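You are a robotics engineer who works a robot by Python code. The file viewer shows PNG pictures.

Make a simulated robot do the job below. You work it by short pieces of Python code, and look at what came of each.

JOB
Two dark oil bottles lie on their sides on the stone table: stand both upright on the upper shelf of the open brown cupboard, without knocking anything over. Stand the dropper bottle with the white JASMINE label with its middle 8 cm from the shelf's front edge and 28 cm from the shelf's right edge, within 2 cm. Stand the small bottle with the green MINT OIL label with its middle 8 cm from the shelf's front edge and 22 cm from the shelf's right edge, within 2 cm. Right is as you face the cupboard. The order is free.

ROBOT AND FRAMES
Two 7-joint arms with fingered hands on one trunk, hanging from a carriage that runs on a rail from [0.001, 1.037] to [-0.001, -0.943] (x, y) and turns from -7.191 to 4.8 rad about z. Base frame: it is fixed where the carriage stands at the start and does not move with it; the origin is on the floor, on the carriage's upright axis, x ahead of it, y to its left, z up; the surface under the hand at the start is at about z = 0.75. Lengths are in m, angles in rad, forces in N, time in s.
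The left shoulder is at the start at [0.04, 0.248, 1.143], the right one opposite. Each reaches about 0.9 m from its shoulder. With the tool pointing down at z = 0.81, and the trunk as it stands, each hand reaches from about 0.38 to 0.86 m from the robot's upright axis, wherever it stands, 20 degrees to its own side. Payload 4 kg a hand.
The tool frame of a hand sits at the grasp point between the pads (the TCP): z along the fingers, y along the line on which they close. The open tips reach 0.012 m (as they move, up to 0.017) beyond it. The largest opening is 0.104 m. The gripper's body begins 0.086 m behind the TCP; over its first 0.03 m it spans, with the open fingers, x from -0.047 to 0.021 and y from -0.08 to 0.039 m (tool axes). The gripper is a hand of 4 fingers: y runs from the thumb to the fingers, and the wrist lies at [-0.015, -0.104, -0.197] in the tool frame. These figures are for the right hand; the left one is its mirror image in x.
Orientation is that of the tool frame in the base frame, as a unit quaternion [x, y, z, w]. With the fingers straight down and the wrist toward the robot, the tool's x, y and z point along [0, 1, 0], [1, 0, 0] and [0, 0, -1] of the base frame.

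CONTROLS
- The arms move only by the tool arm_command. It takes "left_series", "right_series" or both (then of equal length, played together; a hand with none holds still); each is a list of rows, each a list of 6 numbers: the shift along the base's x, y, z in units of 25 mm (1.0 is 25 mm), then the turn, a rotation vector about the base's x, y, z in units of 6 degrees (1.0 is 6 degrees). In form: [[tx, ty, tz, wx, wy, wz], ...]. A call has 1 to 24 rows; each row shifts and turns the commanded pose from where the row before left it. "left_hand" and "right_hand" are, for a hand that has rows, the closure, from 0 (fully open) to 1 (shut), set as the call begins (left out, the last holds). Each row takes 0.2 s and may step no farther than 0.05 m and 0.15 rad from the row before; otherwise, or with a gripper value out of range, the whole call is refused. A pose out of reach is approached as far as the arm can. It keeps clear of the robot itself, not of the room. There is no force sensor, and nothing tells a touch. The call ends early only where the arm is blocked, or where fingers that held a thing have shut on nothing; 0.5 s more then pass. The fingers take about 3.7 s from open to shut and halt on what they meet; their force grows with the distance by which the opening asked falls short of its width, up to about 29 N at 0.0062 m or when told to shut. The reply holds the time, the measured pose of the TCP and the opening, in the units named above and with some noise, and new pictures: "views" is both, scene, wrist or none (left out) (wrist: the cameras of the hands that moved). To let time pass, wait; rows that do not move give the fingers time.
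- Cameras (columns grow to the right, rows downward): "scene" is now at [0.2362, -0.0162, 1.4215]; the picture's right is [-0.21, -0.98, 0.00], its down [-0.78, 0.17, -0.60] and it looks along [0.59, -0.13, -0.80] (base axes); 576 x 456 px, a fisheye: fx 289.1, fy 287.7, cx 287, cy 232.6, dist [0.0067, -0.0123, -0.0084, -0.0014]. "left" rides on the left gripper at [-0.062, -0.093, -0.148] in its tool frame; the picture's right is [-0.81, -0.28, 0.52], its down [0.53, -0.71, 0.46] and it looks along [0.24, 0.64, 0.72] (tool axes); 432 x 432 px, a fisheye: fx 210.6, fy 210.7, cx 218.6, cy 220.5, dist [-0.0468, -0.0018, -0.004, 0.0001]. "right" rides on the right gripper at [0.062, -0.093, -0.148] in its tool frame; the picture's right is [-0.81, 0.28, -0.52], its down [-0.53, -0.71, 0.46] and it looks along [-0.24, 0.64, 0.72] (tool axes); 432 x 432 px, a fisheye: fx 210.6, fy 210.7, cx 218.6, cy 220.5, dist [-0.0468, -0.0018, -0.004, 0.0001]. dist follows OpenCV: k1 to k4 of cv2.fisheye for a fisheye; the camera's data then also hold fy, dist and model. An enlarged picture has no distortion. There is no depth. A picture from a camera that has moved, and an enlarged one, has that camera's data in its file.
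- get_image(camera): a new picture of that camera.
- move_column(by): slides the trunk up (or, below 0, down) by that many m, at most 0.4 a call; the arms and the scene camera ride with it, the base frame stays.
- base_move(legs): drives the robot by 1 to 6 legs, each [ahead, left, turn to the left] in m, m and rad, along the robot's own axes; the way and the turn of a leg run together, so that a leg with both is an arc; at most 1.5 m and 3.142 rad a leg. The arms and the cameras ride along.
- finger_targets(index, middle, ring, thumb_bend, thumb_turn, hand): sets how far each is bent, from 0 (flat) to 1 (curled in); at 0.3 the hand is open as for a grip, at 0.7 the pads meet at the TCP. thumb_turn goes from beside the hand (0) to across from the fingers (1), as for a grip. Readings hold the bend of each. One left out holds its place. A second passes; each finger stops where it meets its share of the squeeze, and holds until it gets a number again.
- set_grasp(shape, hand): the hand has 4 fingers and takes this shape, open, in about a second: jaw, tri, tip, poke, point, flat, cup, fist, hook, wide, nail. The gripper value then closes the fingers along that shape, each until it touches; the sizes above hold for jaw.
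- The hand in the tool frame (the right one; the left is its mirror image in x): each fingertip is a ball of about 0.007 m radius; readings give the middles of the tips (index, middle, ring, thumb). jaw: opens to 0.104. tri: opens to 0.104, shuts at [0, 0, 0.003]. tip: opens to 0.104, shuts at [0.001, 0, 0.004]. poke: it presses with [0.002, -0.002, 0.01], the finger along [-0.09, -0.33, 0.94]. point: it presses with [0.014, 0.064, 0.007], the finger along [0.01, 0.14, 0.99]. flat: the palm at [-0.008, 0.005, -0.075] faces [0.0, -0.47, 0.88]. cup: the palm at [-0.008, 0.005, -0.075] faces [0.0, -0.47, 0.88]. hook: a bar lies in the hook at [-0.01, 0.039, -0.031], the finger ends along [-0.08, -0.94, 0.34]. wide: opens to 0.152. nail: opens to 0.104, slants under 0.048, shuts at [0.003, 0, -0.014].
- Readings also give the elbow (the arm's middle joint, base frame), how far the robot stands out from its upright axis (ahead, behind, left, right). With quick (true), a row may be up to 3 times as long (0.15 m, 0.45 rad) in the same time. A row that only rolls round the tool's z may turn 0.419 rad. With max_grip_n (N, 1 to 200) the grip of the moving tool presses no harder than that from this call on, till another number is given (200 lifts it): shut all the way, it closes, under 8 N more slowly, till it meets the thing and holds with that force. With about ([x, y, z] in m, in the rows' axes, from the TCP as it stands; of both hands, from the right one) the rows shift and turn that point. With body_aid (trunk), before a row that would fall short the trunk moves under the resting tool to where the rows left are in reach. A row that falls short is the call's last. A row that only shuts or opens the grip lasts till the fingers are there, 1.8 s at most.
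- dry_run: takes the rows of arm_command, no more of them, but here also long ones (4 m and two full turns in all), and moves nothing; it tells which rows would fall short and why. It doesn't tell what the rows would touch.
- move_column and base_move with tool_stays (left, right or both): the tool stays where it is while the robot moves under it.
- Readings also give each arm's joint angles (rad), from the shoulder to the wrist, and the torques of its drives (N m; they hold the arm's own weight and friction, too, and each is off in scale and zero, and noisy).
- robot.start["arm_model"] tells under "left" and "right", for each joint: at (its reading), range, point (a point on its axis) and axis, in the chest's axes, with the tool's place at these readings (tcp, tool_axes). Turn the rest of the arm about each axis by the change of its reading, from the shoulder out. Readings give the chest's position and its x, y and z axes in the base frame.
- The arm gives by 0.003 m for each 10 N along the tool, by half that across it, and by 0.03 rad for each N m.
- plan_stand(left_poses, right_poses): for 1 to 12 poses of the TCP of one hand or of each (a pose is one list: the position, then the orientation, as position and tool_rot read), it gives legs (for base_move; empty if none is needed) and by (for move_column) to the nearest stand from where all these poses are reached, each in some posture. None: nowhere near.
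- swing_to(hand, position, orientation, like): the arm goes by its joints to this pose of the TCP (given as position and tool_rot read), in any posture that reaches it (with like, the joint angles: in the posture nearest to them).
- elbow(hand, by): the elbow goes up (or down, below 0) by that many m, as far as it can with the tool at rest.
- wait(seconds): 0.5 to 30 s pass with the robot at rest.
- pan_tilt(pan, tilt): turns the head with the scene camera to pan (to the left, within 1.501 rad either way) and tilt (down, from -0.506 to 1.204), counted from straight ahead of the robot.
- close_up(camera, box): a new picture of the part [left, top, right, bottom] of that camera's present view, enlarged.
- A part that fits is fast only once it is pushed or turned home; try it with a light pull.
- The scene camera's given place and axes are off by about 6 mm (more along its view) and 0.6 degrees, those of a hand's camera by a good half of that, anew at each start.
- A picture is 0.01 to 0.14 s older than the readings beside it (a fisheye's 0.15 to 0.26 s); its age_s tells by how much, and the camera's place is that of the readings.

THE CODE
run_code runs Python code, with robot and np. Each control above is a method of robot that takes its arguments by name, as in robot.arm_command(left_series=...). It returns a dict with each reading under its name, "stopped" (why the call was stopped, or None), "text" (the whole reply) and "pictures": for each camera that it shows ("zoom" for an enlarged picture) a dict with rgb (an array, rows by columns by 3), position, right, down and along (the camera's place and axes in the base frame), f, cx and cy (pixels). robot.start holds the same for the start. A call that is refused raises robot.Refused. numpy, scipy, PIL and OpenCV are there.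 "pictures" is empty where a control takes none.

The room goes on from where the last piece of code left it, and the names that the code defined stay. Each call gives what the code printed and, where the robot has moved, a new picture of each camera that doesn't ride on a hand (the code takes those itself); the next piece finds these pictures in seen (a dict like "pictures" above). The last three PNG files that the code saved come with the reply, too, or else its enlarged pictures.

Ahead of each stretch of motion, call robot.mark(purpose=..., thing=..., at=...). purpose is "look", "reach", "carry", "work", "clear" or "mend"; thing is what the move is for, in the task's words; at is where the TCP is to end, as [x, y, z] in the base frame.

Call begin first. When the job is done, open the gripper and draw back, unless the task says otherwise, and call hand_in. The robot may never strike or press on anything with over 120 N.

Request:
begin()

```text
The code runs in /workdir/runs/start0.
time_s: 0.0
left_position: [0.6074, 0.1881, 0.9497]
left_tool_rot: [0.707, 0.707, -0.001, 0.0]
left_finger_gap: 0.1037
left_shape: jaw
left_bend: [0.3, 0.3, 0.3, 0.3, 0.97]
left_fingertips: [[-0.0064, 0.0575, 0.0029], [0.0112, 0.0587, 0.0042], [0.0281, 0.0597, -0.0005], [-0.0001, -0.0589, 0.0014]]
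left_joint angles: [1.045, 0.723, -0.901, 1.813, 0.754, -1.508, 0.82]
left_joint torques: [16.99, 3.28, 5.66, 4.64, -0.2, 0.56, 0.15]
left_elbow: [0.2733, 0.4477, 1.0295]
right_position: [0.6052, -0.2341, 1.0217]
right_tool_rot: [0.707, 0.707, 0.001, 0.0]
right_finger_gap: 0.1038
right_shape: jaw
right_bend: [0.3, 0.3, 0.3, 0.3, 0.97]
right_fingertips: [[0.0061, 0.0577, 0.0027], [-0.0108, 0.0591, 0.0038], [-0.0279, 0.0594, -0.0004], [-0.0005, -0.059, 0.0012]]
right_joint angles: [1.384, 0.908, -1.134, 1.81, -2.1, 1.442, -2.316]
right_joint torques: [23.2, 0.69, 10.66, 0.65, -0.35, -0.66, -0.01]
right_elbow: [0.2602, -0.4872, 1.1155]
trunk travel left (down, up): [-0.265, 0.498]
robot x, y, heading: [0.0025, -0.0033, 0.001]
stands out: [0.684, 0.094, 0.527, 0.566]
chest position: [-0.0009, 0.0004, 1.1419]
chest axes: [[1.0, 0.0, 0.0], [0.0, 1.0, 0.0], [0.0, 0.0, 1.0]]
head pan, tilt: [-0.209, 0.922]
at 0 s; pictures: scene
```

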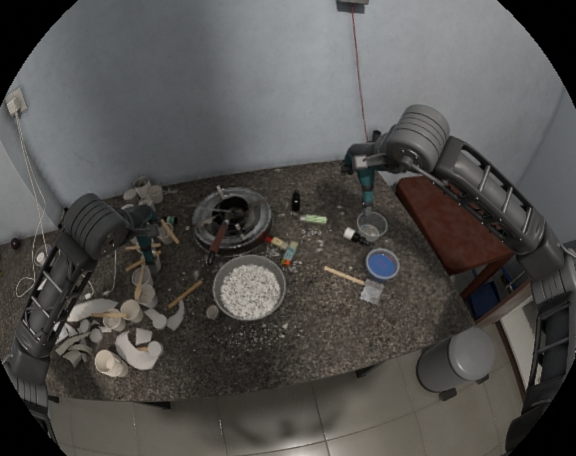

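```python
from PIL import Image
import json
print(robot.start.keys())
print(robot.start['arm_model'])
s=robot.get_image(camera='scene')
p=s['pictures']['scene']
print({k:v for k,v in p.items() if k!='rgb'})
Image.fromarray(p['rgb']).resize((1152,912),Image.LANCZOS).save('a.png')
z=robot.close_up(camera='scene',box=[270,170,410,310])
print({k:(v if k!='rgb' else v.shape) for k,v in z['pictures']['zoom'].items()})
Image.fromarray(z['pictures']['zoom']['rgb']).save('b.png')
z=robot.close_up(camera='scene',box=[376,150,576,350])
Image.fromarray(z['pictures']['zoom']['rgb']).save('c.png')
```

```text
dict_keys(['stopped', 'text', 'time_s', 'left_position', 'left_tool_rot', 'left_finger_gap', 'left_shape', 'left_bend', 'left_fingertips', 'left_joint angles', 'left_joint torques', 'left_elbow', 'right_position', 'right_tool_rot', 'right_finger_gap', 'right_shape', 'right_bend', 'right_fingertips', 'right_joint angles', 'right_joint torques', 'right_elbow', 'trunk travel left (down, up)', 'robot x, y, heading', 'stands out', 'chest position', 'chest axes', 'head pan, tilt', 'pictures', 'arm_model'])
{'left': {'at': [1.04475, 0.72292, -0.89972, 1.81357, 0.75451, -1.50831, 0.81961], 'range': [[-1.15192, 2.96706], [-0.40143, 2.56563], [-2.56563, 2.56563], [0.03491, 2.51327], [-2.86234, 2.86234], [-2.00713, 2.00713], [-3.00197, 3.00197]], 'point': [[0.04, 0.1765, 0.0], [0.04, 0.2483, 0.0], [0.1031, 0.3127, -0.0366], [0.2738, 0.4449, -0.1136], [0.3642, 0.3783, -0.0823], [0.5034, 0.204, 0.0037], [0.5365, 0.204, -0.0402]], 'axis': [[0.0, -1.0, 0.0], [0.5021, 0.0, 0.8648], [-0.6485, -0.6616, 0.3765], [-0.0375, -0.4662, -0.8839], [-0.582, 0.7292, -0.3599], [-0.5837, -0.6828, -0.4394], [-0.6014, 0.0, 0.7989]], 'slides': [False, False, False, False, False, False, False], 'tcp': [0.6077, 0.189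, -0.1936], 'tool_axes': [[-0.0003, 1.0, -0.0003], [1.0, 0.0003, -0.0005], [-0.0005, -0.0003, -1.0]]}, 'right': {'at': [1.38387, 0.9067, -1.13411, 1.80921, -2.09981, 1.44129, -2.31623], 'range': [[-1.15192, 2.96706], [-0.40143, 2.56563], [-2.56563, 2.56563], [0.03491, 2.51327], [-2.86234, 2.86234], [-2.00713, 2.00713], [-3.00197, 3.00197]], 'point': [[0.04, -0.1765, 0.0], [0.04, -0.2483, 0.0], [0.0989, -0.3249, -0.0111], [0.2605, -0.4866, -0.0284], [0.3534, -0.4241, 0.0041], [0.5003, -0.2499, 0.0763], [0.5334, -0.2499, 0.0324]], 'axis': [[0.0, -1.0, 0.0], [-0.1858, 0.0, -0.9826], [0.6056, -0.7875, -0.1145], [-0.1588, -0.2606, 0.9523], [0.6147, 0.7287, 0.3019], [-0.5869, 0.6782, -0.4422], [0.6019, 0.0003, -0.7986]], 'slides': [False, False, False, False, False, False, False], 'tcp': [0.6048, -0.2349, -0.1209], 'tool_axes': [[-0.0003, 1.0, 0.0001], [1.0, 0.0003, 0.0001], [0.0001, 0.0001, -1.0]]}}
{'position': array([ 0.2362, -0.0162,  1.4215]), 'right': array([-0.2078, -0.9782,  0.    ]), 'down': array([-0.7789,  0.1655, -0.6049]), 'along': array([ 0.5917, -0.1257, -0.7963]), 'f': 289.1, 'cx': 287.0, 'cy': 232.6, 'fy': 287.7, 'dist': array([ 0.0067, -0.0123, -0.0084, -0.0014]), 'model': 'fisheye', 'age_s': 0.223}
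{'position': array([ 0.2362, -0.0162,  1.4215]), 'right': array([-0.2078, -0.9782,  0.    ]), 'down': array([-0.7789,  0.1655, -0.6049]), 'along': array([ 0.5917, -0.1257, -0.7963]), 'f': 1087.4, 'cx': 67.8, 'cy': 255.9, 'age_s': 0.223, 'rgb': (576, 576, 3)}
at 0 s; pictures: a.png, b.png, c.png
```

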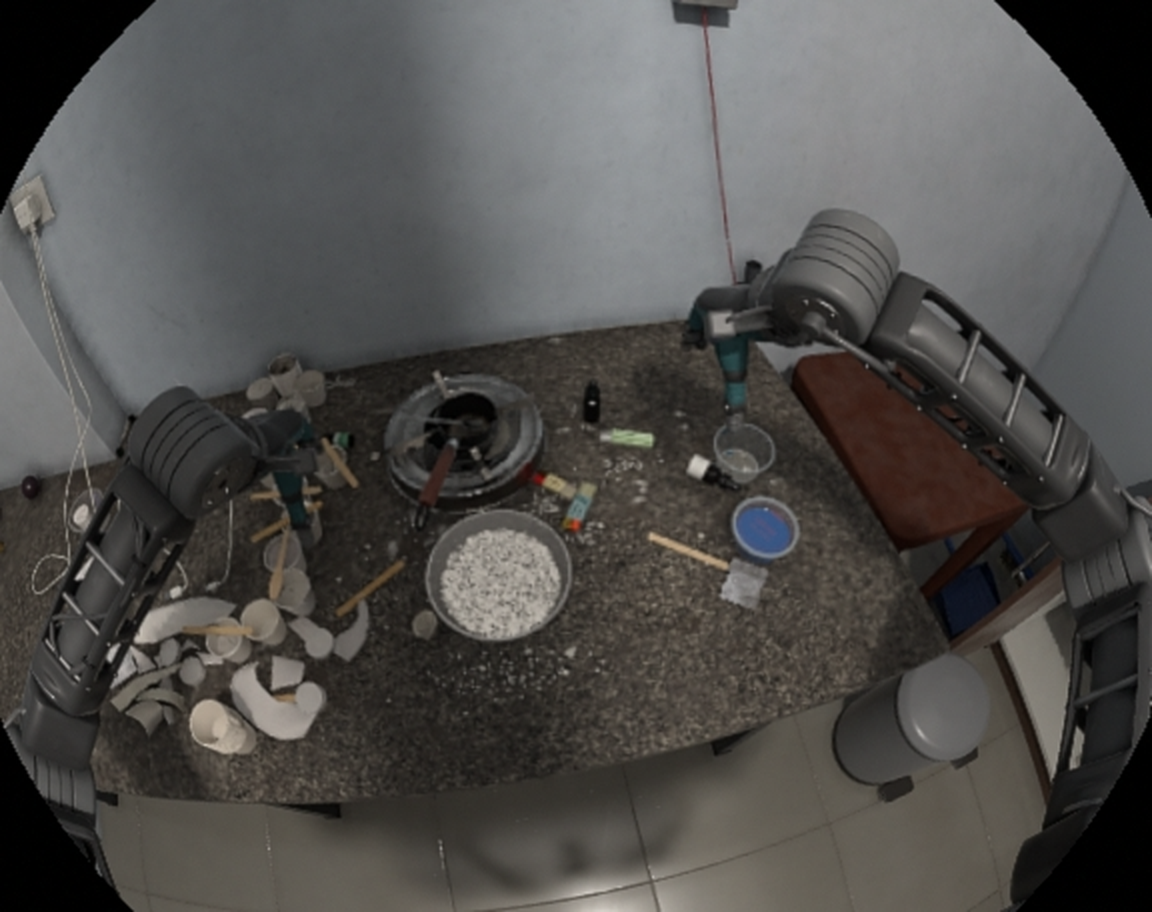

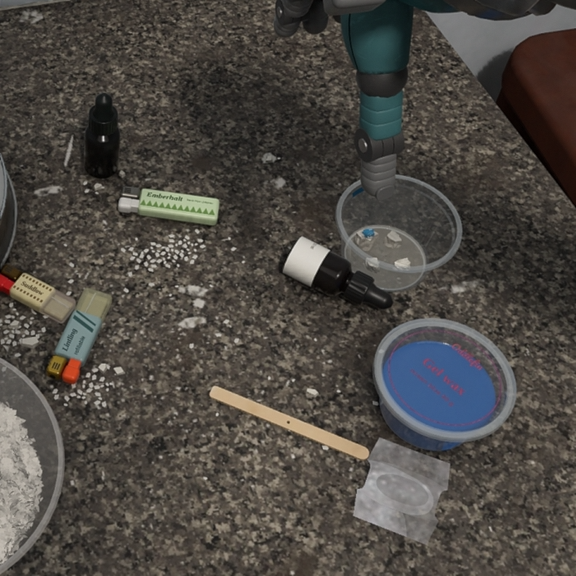

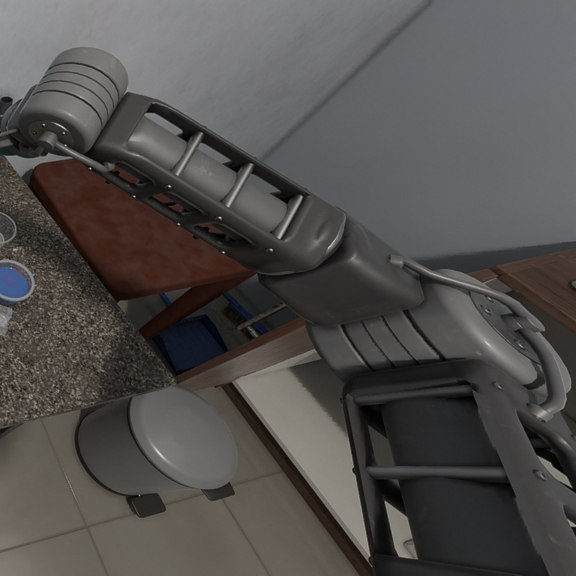

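```python
def pic(cam,name=None,scale=2):
    r=robot.get_image(camera=cam); p=r['pictures'][cam]
    if name:
        h,w=p['rgb'].shape[:2]
        Image.fromarray(p['rgb']).resize((w*scale,h*scale),Image.LANCZOS).save(name)
    return p
def zoom(cam,box,name=None,scale=1):
    r=robot.close_up(camera=cam,box=list(box)); p=r['pictures']['zoom']
    if name:
        h,w=p['rgb'].shape[:2]
        Image.fromarray(p['rgb']).resize((w*scale,h*scale),Image.LANCZOS).save(name)
    return p
L0=pic('left','a.png'); R0=pic('right','b.png')
S0=p
Zm=zoom('scene',[125,175,221,271],'c.png')
```

```text
at 0 s; pictures: a.png, b.png, c.png
```

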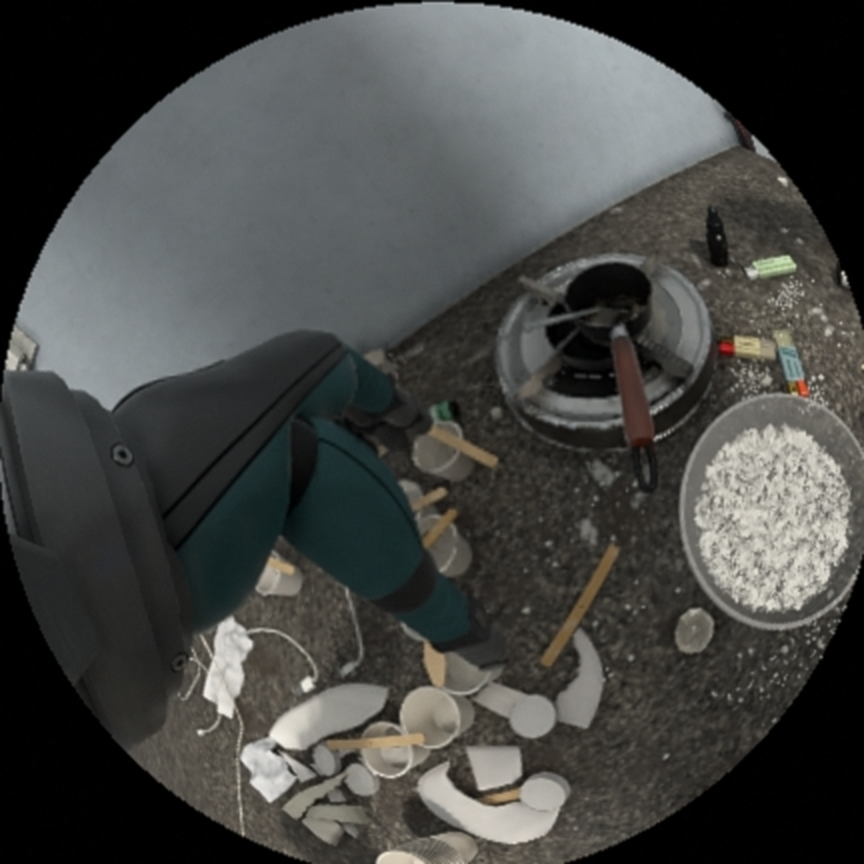

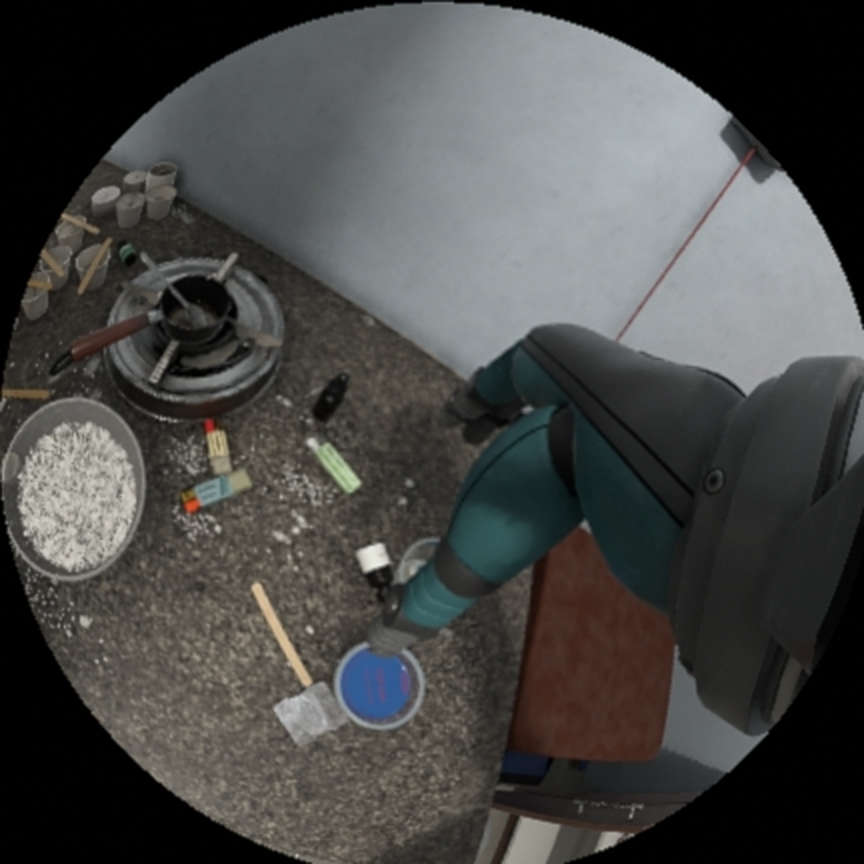

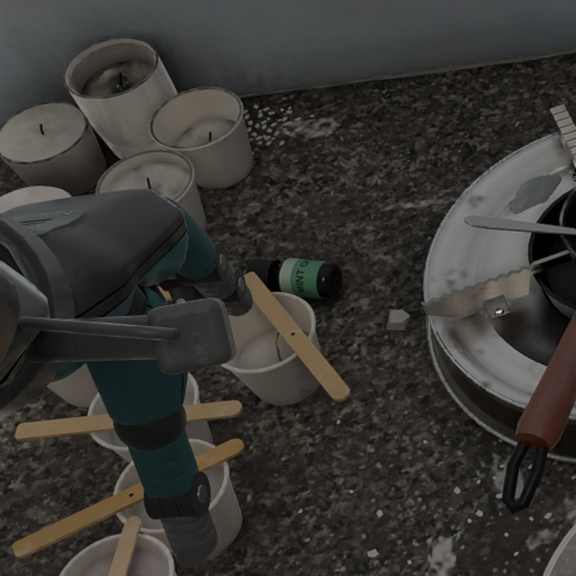

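```python
Zj_s=zoom('scene',[325,205,390,270])
Zj_r=zoom('right',[160,255,232,327],'b.png')
Zm_r=zoom('right',[25,90,97,162],'c.png')
Zm_l=zoom('left',[185,175,257,247])
robot.mark(purpose='look',thing='open brown cupboard',at=[0.605,-0.234,1.022])
r=robot.pan_tilt(pan=-1.4,tilt=0.7)
S1=r['pictures']['scene']
print({k:v for k,v in S1.items() if k!='rgb'})
S1=pic('scene','a.png')
```

```text
{'position': array([ 0.1751, -0.0881,  1.4399]), 'right': array([-0.9856, -0.1691,  0.    ]), 'down': array([-0.1091,  0.6358, -0.7641]), 'along': array([ 0.1292, -0.7531, -0.6451]), 'f': 289.1, 'cx': 287.0, 'cy': 232.6, 'fy': 287.7, 'dist': array([ 0.0067, -0.0123, -0.0084, -0.0014]), 'model': 'fisheye', 'age_s': 0.239}
at 2 s; pictures: scene, b.png, c.png, a.png
```

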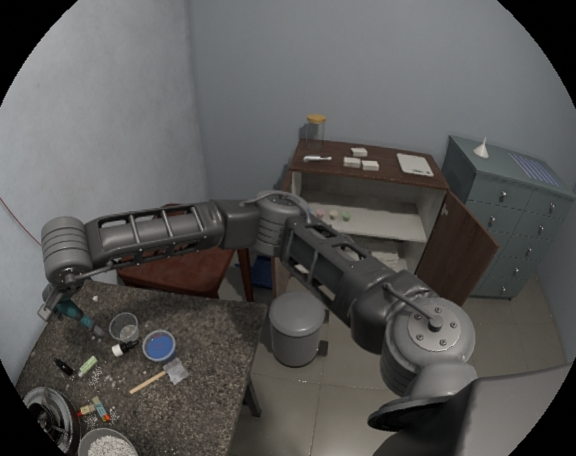

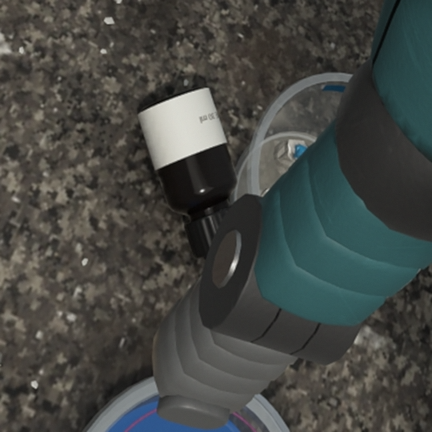

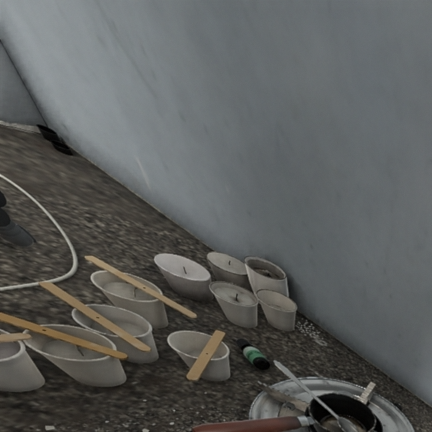

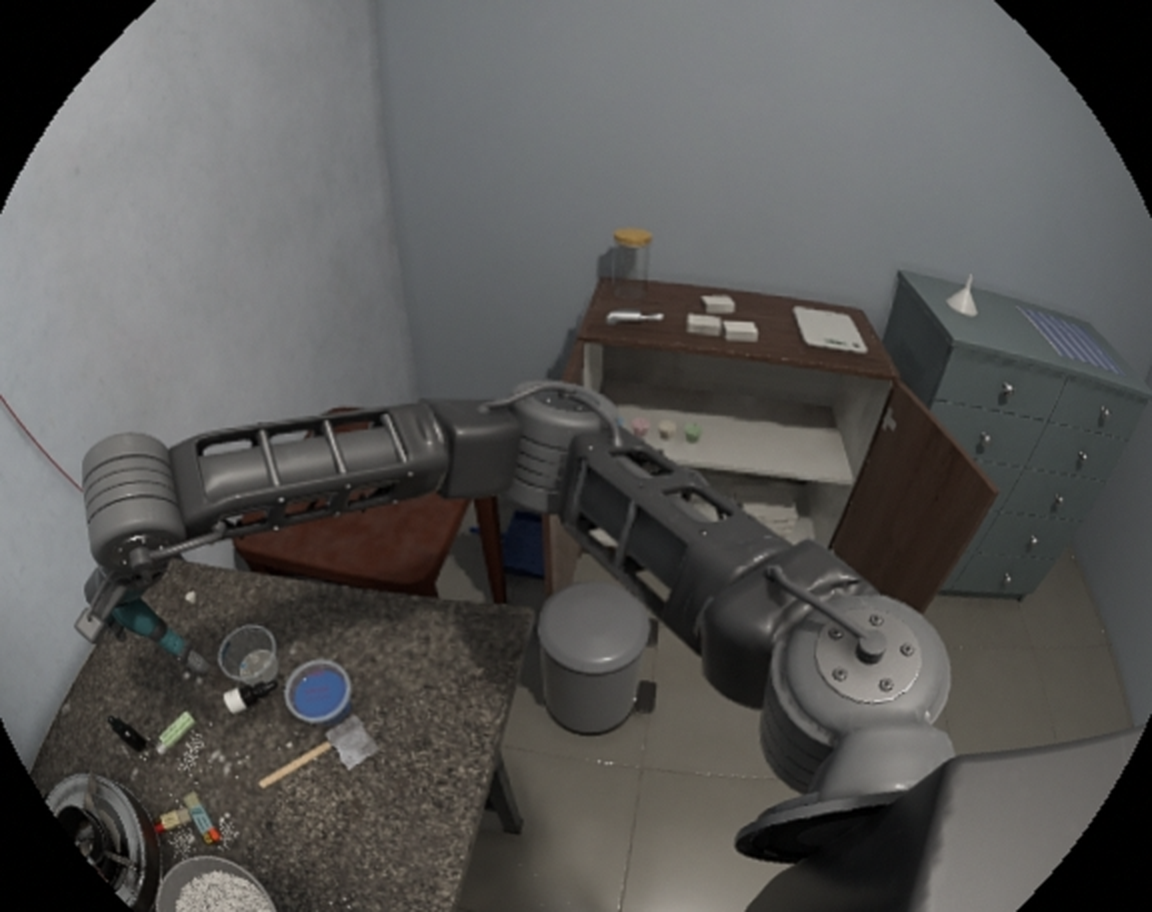

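```python
import cv2
from scipy.spatial.transform import Rotation as Rot
np.set_printoptions(precision=4,suppress=True)
def ray(p,u,v):
    if p.get('model')=='fisheye':
        K=np.array([[p['f'],0,p['cx']],[0,p['fy'],p['cy']],[0,0,1]])
        x=(u-p['cx'])/p['f']; y=(v-p['cy'])/p['fy']; rd=np.hypot(x,y); k=p['dist']; t=rd
        for i in range(30):
            t=rd/(1+k[0]*t**2+k[1]*t**4+k[2]*t**6+k[3]*t**8)
        d=np.array([np.sin(t)*x/rd,np.sin(t)*y/rd,np.cos(t)])
    else:
        d=np.array([(u-p['cx'])/p['f'],(v-p['cy'])/p.get('fy',p['f']),1])
    w=d[0]*np.array(p['right'])+d[1]*np.array(p['down'])+d[2]*np.array(p['along'])
    return np.array(p['position']),w/np.linalg.norm(w)
def onz(p,u,v,z):
    o,d=ray(p,u,v); return o+d*(z-o[2])/d[2]
def tri(*rays):
    A=np.zeros((3,3));b=np.zeros(3)
    for o,d in rays:
        M=np.eye(3)-np.outer(d,d);A+=M;b+=M@o
    x=np.linalg.solve(A,b)
    return x,np.array([np.linalg.norm(np.cross(x-o,d)) for o,d in rays])
def proj(p,X):
    X=np.array(X)-p['position']; c=np.array([X@p['right'],X@p['down'],X@p['along']])
    if p.get('model')=='fisheye':
        r=np.hypot(c[0],c[1]);t=np.arctan2(r,c[2]);k=p['dist'];rd=t*(1+k[0]*t**2+k[1]*t**4+k[2]*t**6+k[3]*t**8)
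        return np.array([p['cx']+p['f']*rd*c[0]/r,p['cy']+p['fy']*rd*c[1]/r])
    return np.array([p['cx']+p['f']*c[0]/c[2],p['cy']+p.get('fy',p['f'])*c[1]/c[2]])
def save(p,name,scale=2,gamma=1.0):
    a=p['rgb']; h,w=a.shape[:2]
    if gamma!=1: a=(255*(a/255.)**gamma).astype(np.uint8)
    Image.fromarray(a).resize((int(w*scale),int(h*scale)),Image.LANCZOS).save(name)
Zc1=zoom('scene',[275,105,475,305],'a.png',2)
Zj_s1=zoom('scene',[90,300,186,396],'b.png',2)
save(Zj_s,'c.png')
```

```text
at 2 s; pictures: a.png, b.png, c.png
```

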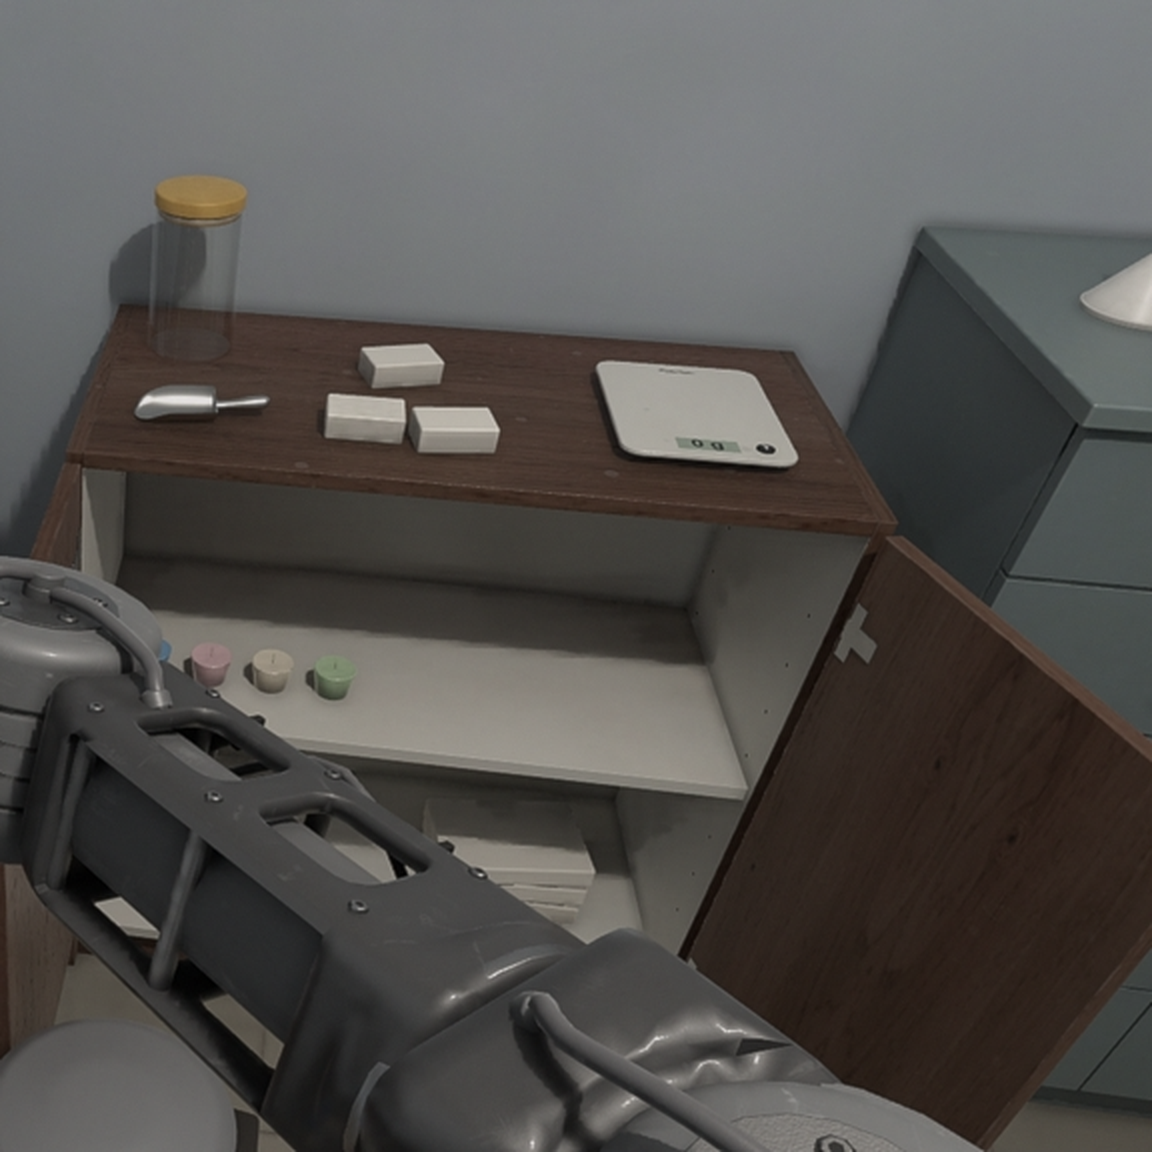

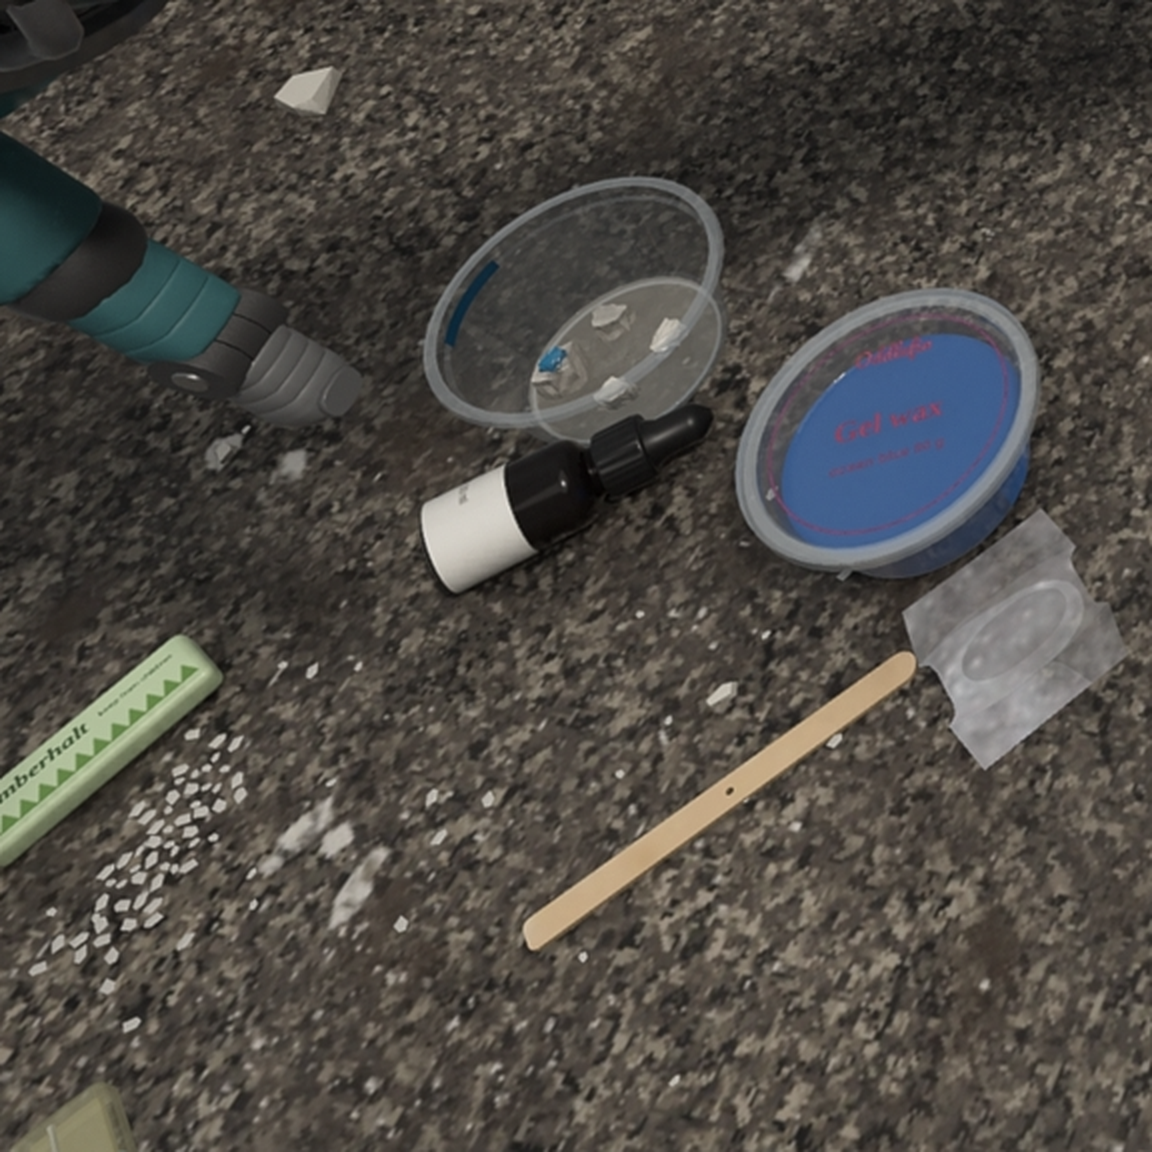

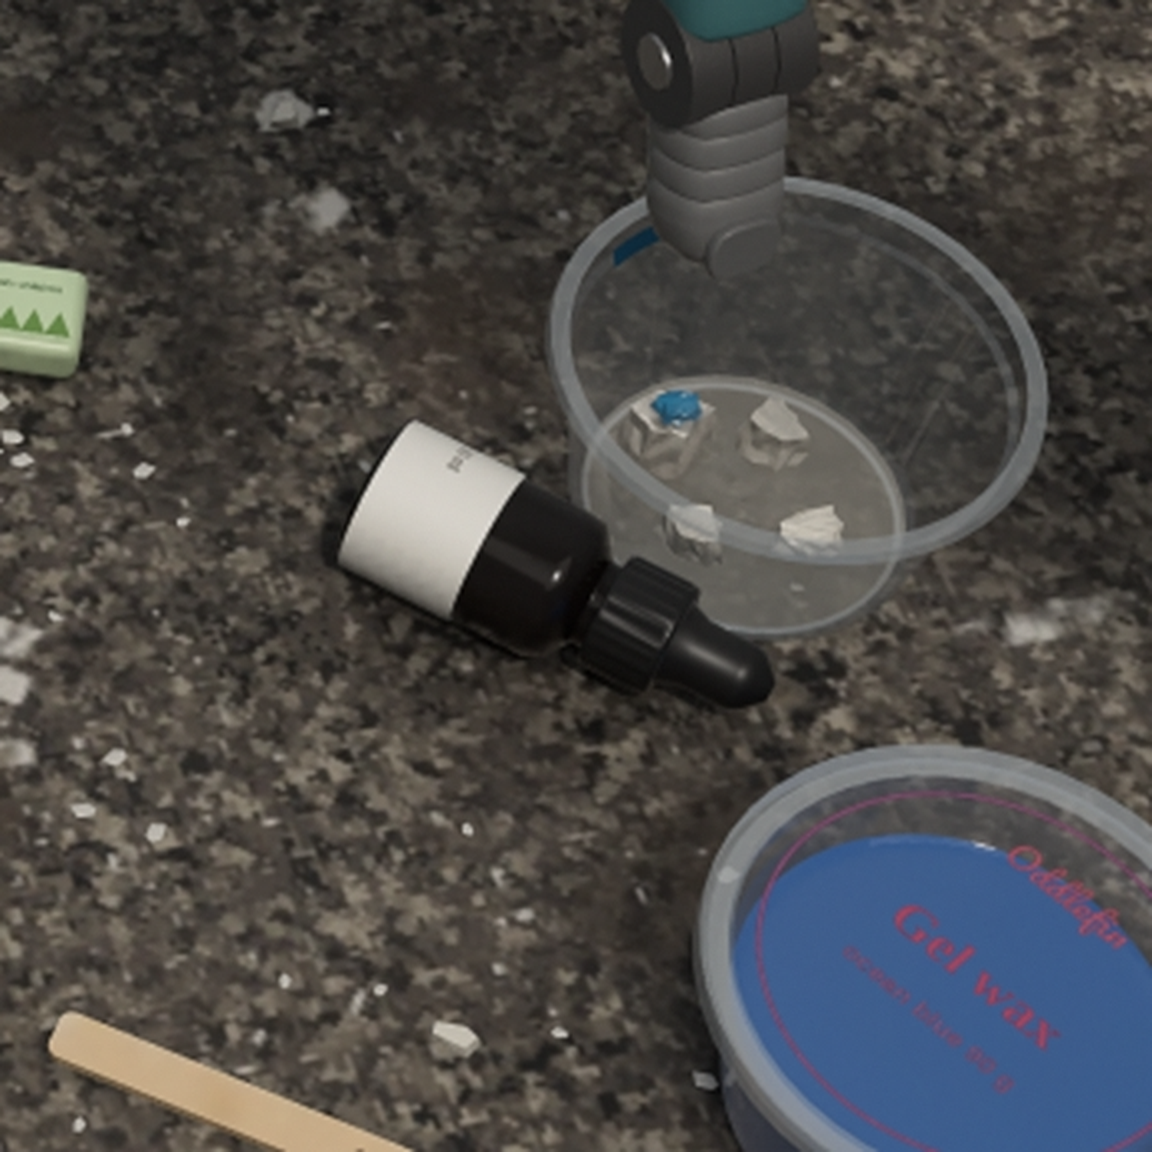

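```python
Zr2=zoom('right',[115,250,235,370],'a.png',2)
Zr3=zoom('right',[230,350,330,432],'b.png',2)
save(Zm_l,'c.png',2,0.7)
```

```text
at 2 s; pictures: a.png, b.png, c.png
```

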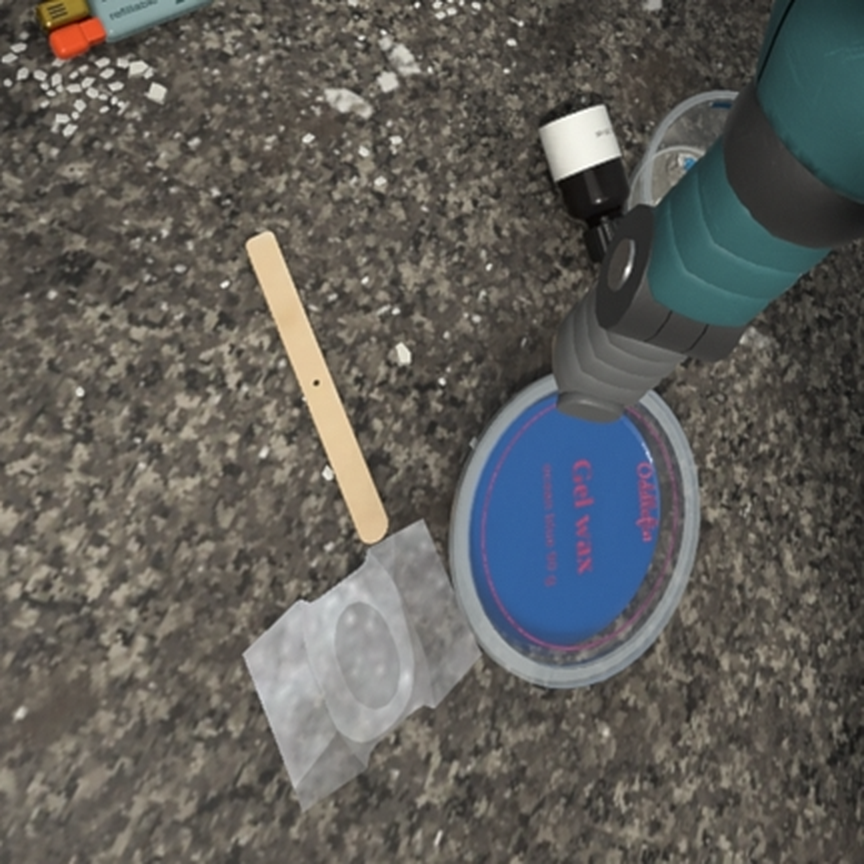

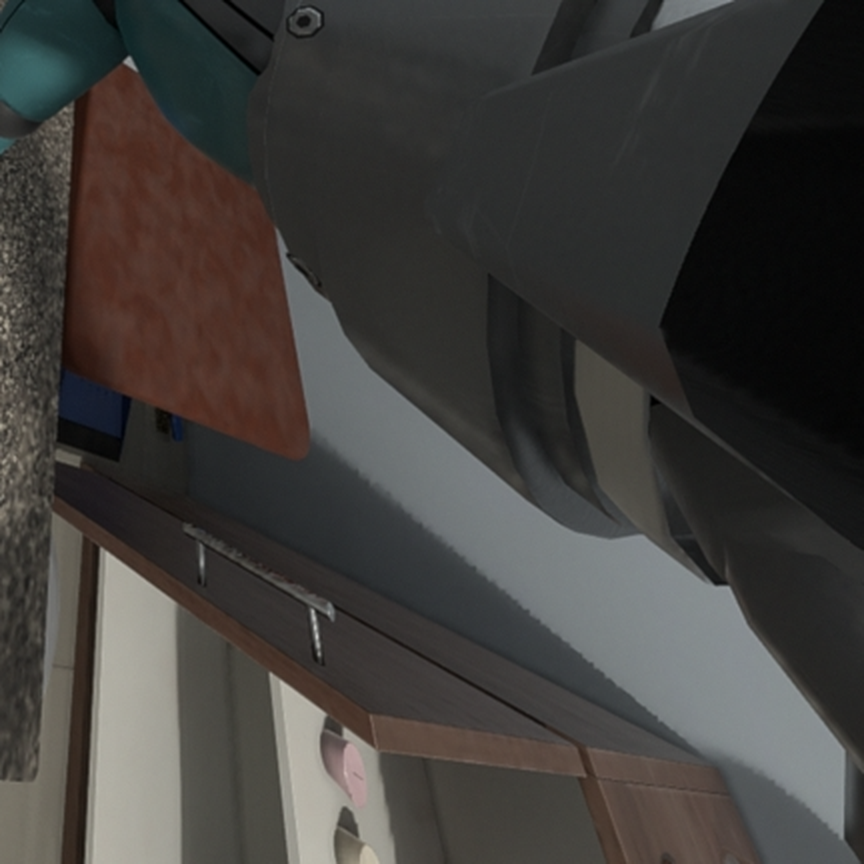

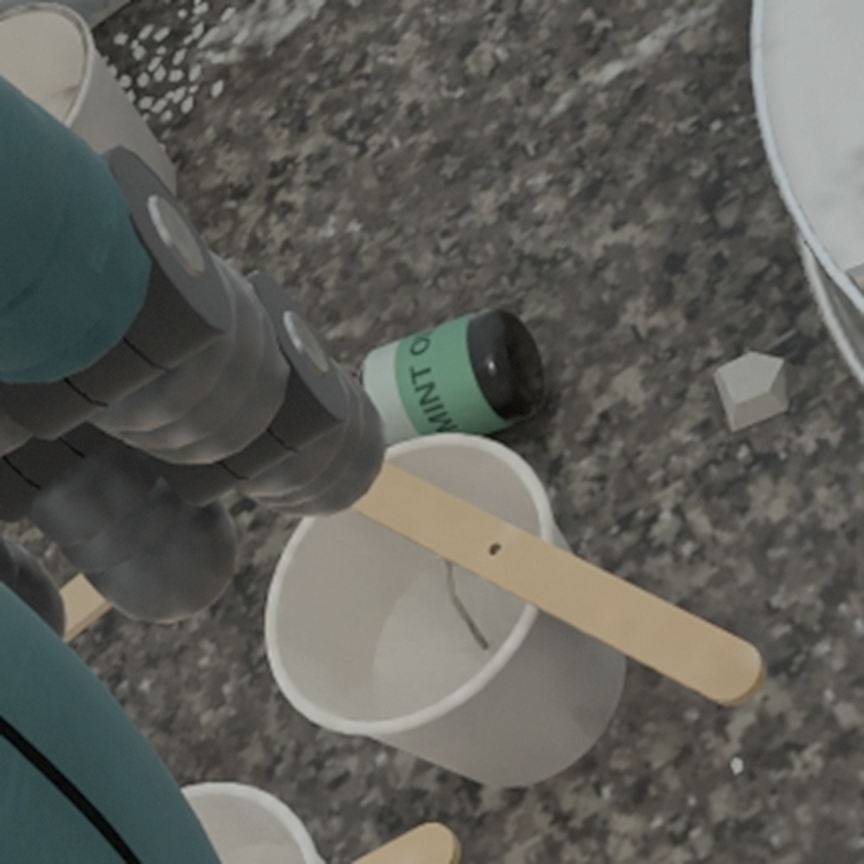

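```python
def h(p,u,v,s=2): return ray(p,(u+0.5)/s-0.5,(v+0.5)/s-0.5)
def hz(p,u,v,z,s=2): return onz(p,(u+0.5)/s-0.5,(v+0.5)/s-0.5,z)
print('stick hole',tri(h(Zr2,317,382),h(Zj_s1,729,790)))
print('chip',tri(h(Zr2,402,353),h(Zj_s1,722,694),h(Zj_s,455,1038)))
print('stick end',tri(h(Zr2,259,234),h(Zj_s1,527,936),h(Zj_s,56,1030)))
print('blue chip',tri(h(Zr2,690,163),h(Zj_s1,552,358),h(Zj_s,677,405)))
print('label ml',tri(h(Zr2,597,136),h(Zj_s1,463,502),h(Zj_s,453,468)))
for z in (0.765,):
    print('J base', hz(Zj_s,378,492,z),hz(Zj_s1,437,550,z),hz(Zr2,572,113,z))
    print('J tip', hz(Zj_s,772,690,z),hz(Zj_s1,711,415,z))
    print('J sides', hz(Zj_s,413,421,z),hz(Zj_s,340,565,z),hz(Zj_s,526,478,z),hz(Zj_s,453,615,z))
    print('J sides', hz(Zj_s1,421,507,z),hz(Zj_s1,453,592,z),hz(Zj_s1,503,465,z),hz(Zj_s1,538,552,z))
    print('J sides r', hz(Zr2,539,127,z),hz(Zr2,605,104,z),hz(Zr2,555,183,z),hz(Zr2,621,156,z))
    print('shoulder',hz(Zj_s,590,605,z),'cap',hz(Zj_s,605,612,z),hz(Zj_s,670,642,z))
print('mint stick hole',tri(h(Zm_l,494,548),h(Zm,293,334,1),h(Zm_r,207,355,1)))
print('penta',tri(h(Zm_l,752,377),h(Zm,398,316,1)))
print('mint base',tri(h(Zm_l,515,365),h(Zm,334,281,1),h(Zm_r,264,364,1)))
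save(Zm,'a.png',2,0.6); save(Zm_r,'b.png',3,0.7)
```

```text
stick hole (array([ 0.5623, -0.2394,  0.7557]), array([0.0021, 0.0021]))
chip (array([ 0.5816, -0.2646,  0.752 ]), array([0.0032, 0.0023, 0.0022]))
stick end (array([ 0.5963, -0.195 ,  0.7554]), array([0.0027, 0.0021, 0.0021]))
blue chip (array([ 0.7005, -0.3498,  0.7643]), array([0.005 , 0.0035, 0.0025]))
label ml (array([ 0.6801, -0.2936,  0.7856]), array([0.0031, 0.0025, 0.0018]))
J base [ 0.69   -0.2871  0.765 ] [ 0.695  -0.2872  0.765 ] [ 0.6934 -0.2817  0.765 ]
J tip [ 0.6309 -0.3434  0.765 ] [ 0.6337 -0.3439  0.765 ]
J sides [ 0.7051 -0.2995  0.765 ] [ 0.675  -0.2744  0.765 ] [ 0.6873 -0.3161  0.765 ] [ 0.6594 -0.2913  0.765 ]
J sides [ 0.7104 -0.2987  0.765 ] [ 0.6803 -0.2763  0.765 ] [ 0.6931 -0.316   0.765 ] [ 0.6617 -0.2923  0.765 ]
J sides r [ 0.6804 -0.2705  0.765 ] [ 0.705  -0.2945  0.765 ] [ 0.6621 -0.2872  0.765 ] [ 0.6868 -0.3109  0.765 ]
shoulder [ 0.6563 -0.3174  0.765 ] cap [ 0.6541 -0.3195  0.765 ] [ 0.6451 -0.3289  0.765 ]
mint stick hole (array([0.772 , 0.2142, 0.7984]), array([0.0024, 0.0029, 0.0005]))
penta (array([0.797 , 0.1664, 0.7705]), array([0.0028, 0.0028]))
mint base (array([0.8402, 0.2064, 0.763 ]), array([0.0041, 0.0018, 0.0023]))
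at 2 s; pictures: a.png, b.png
```

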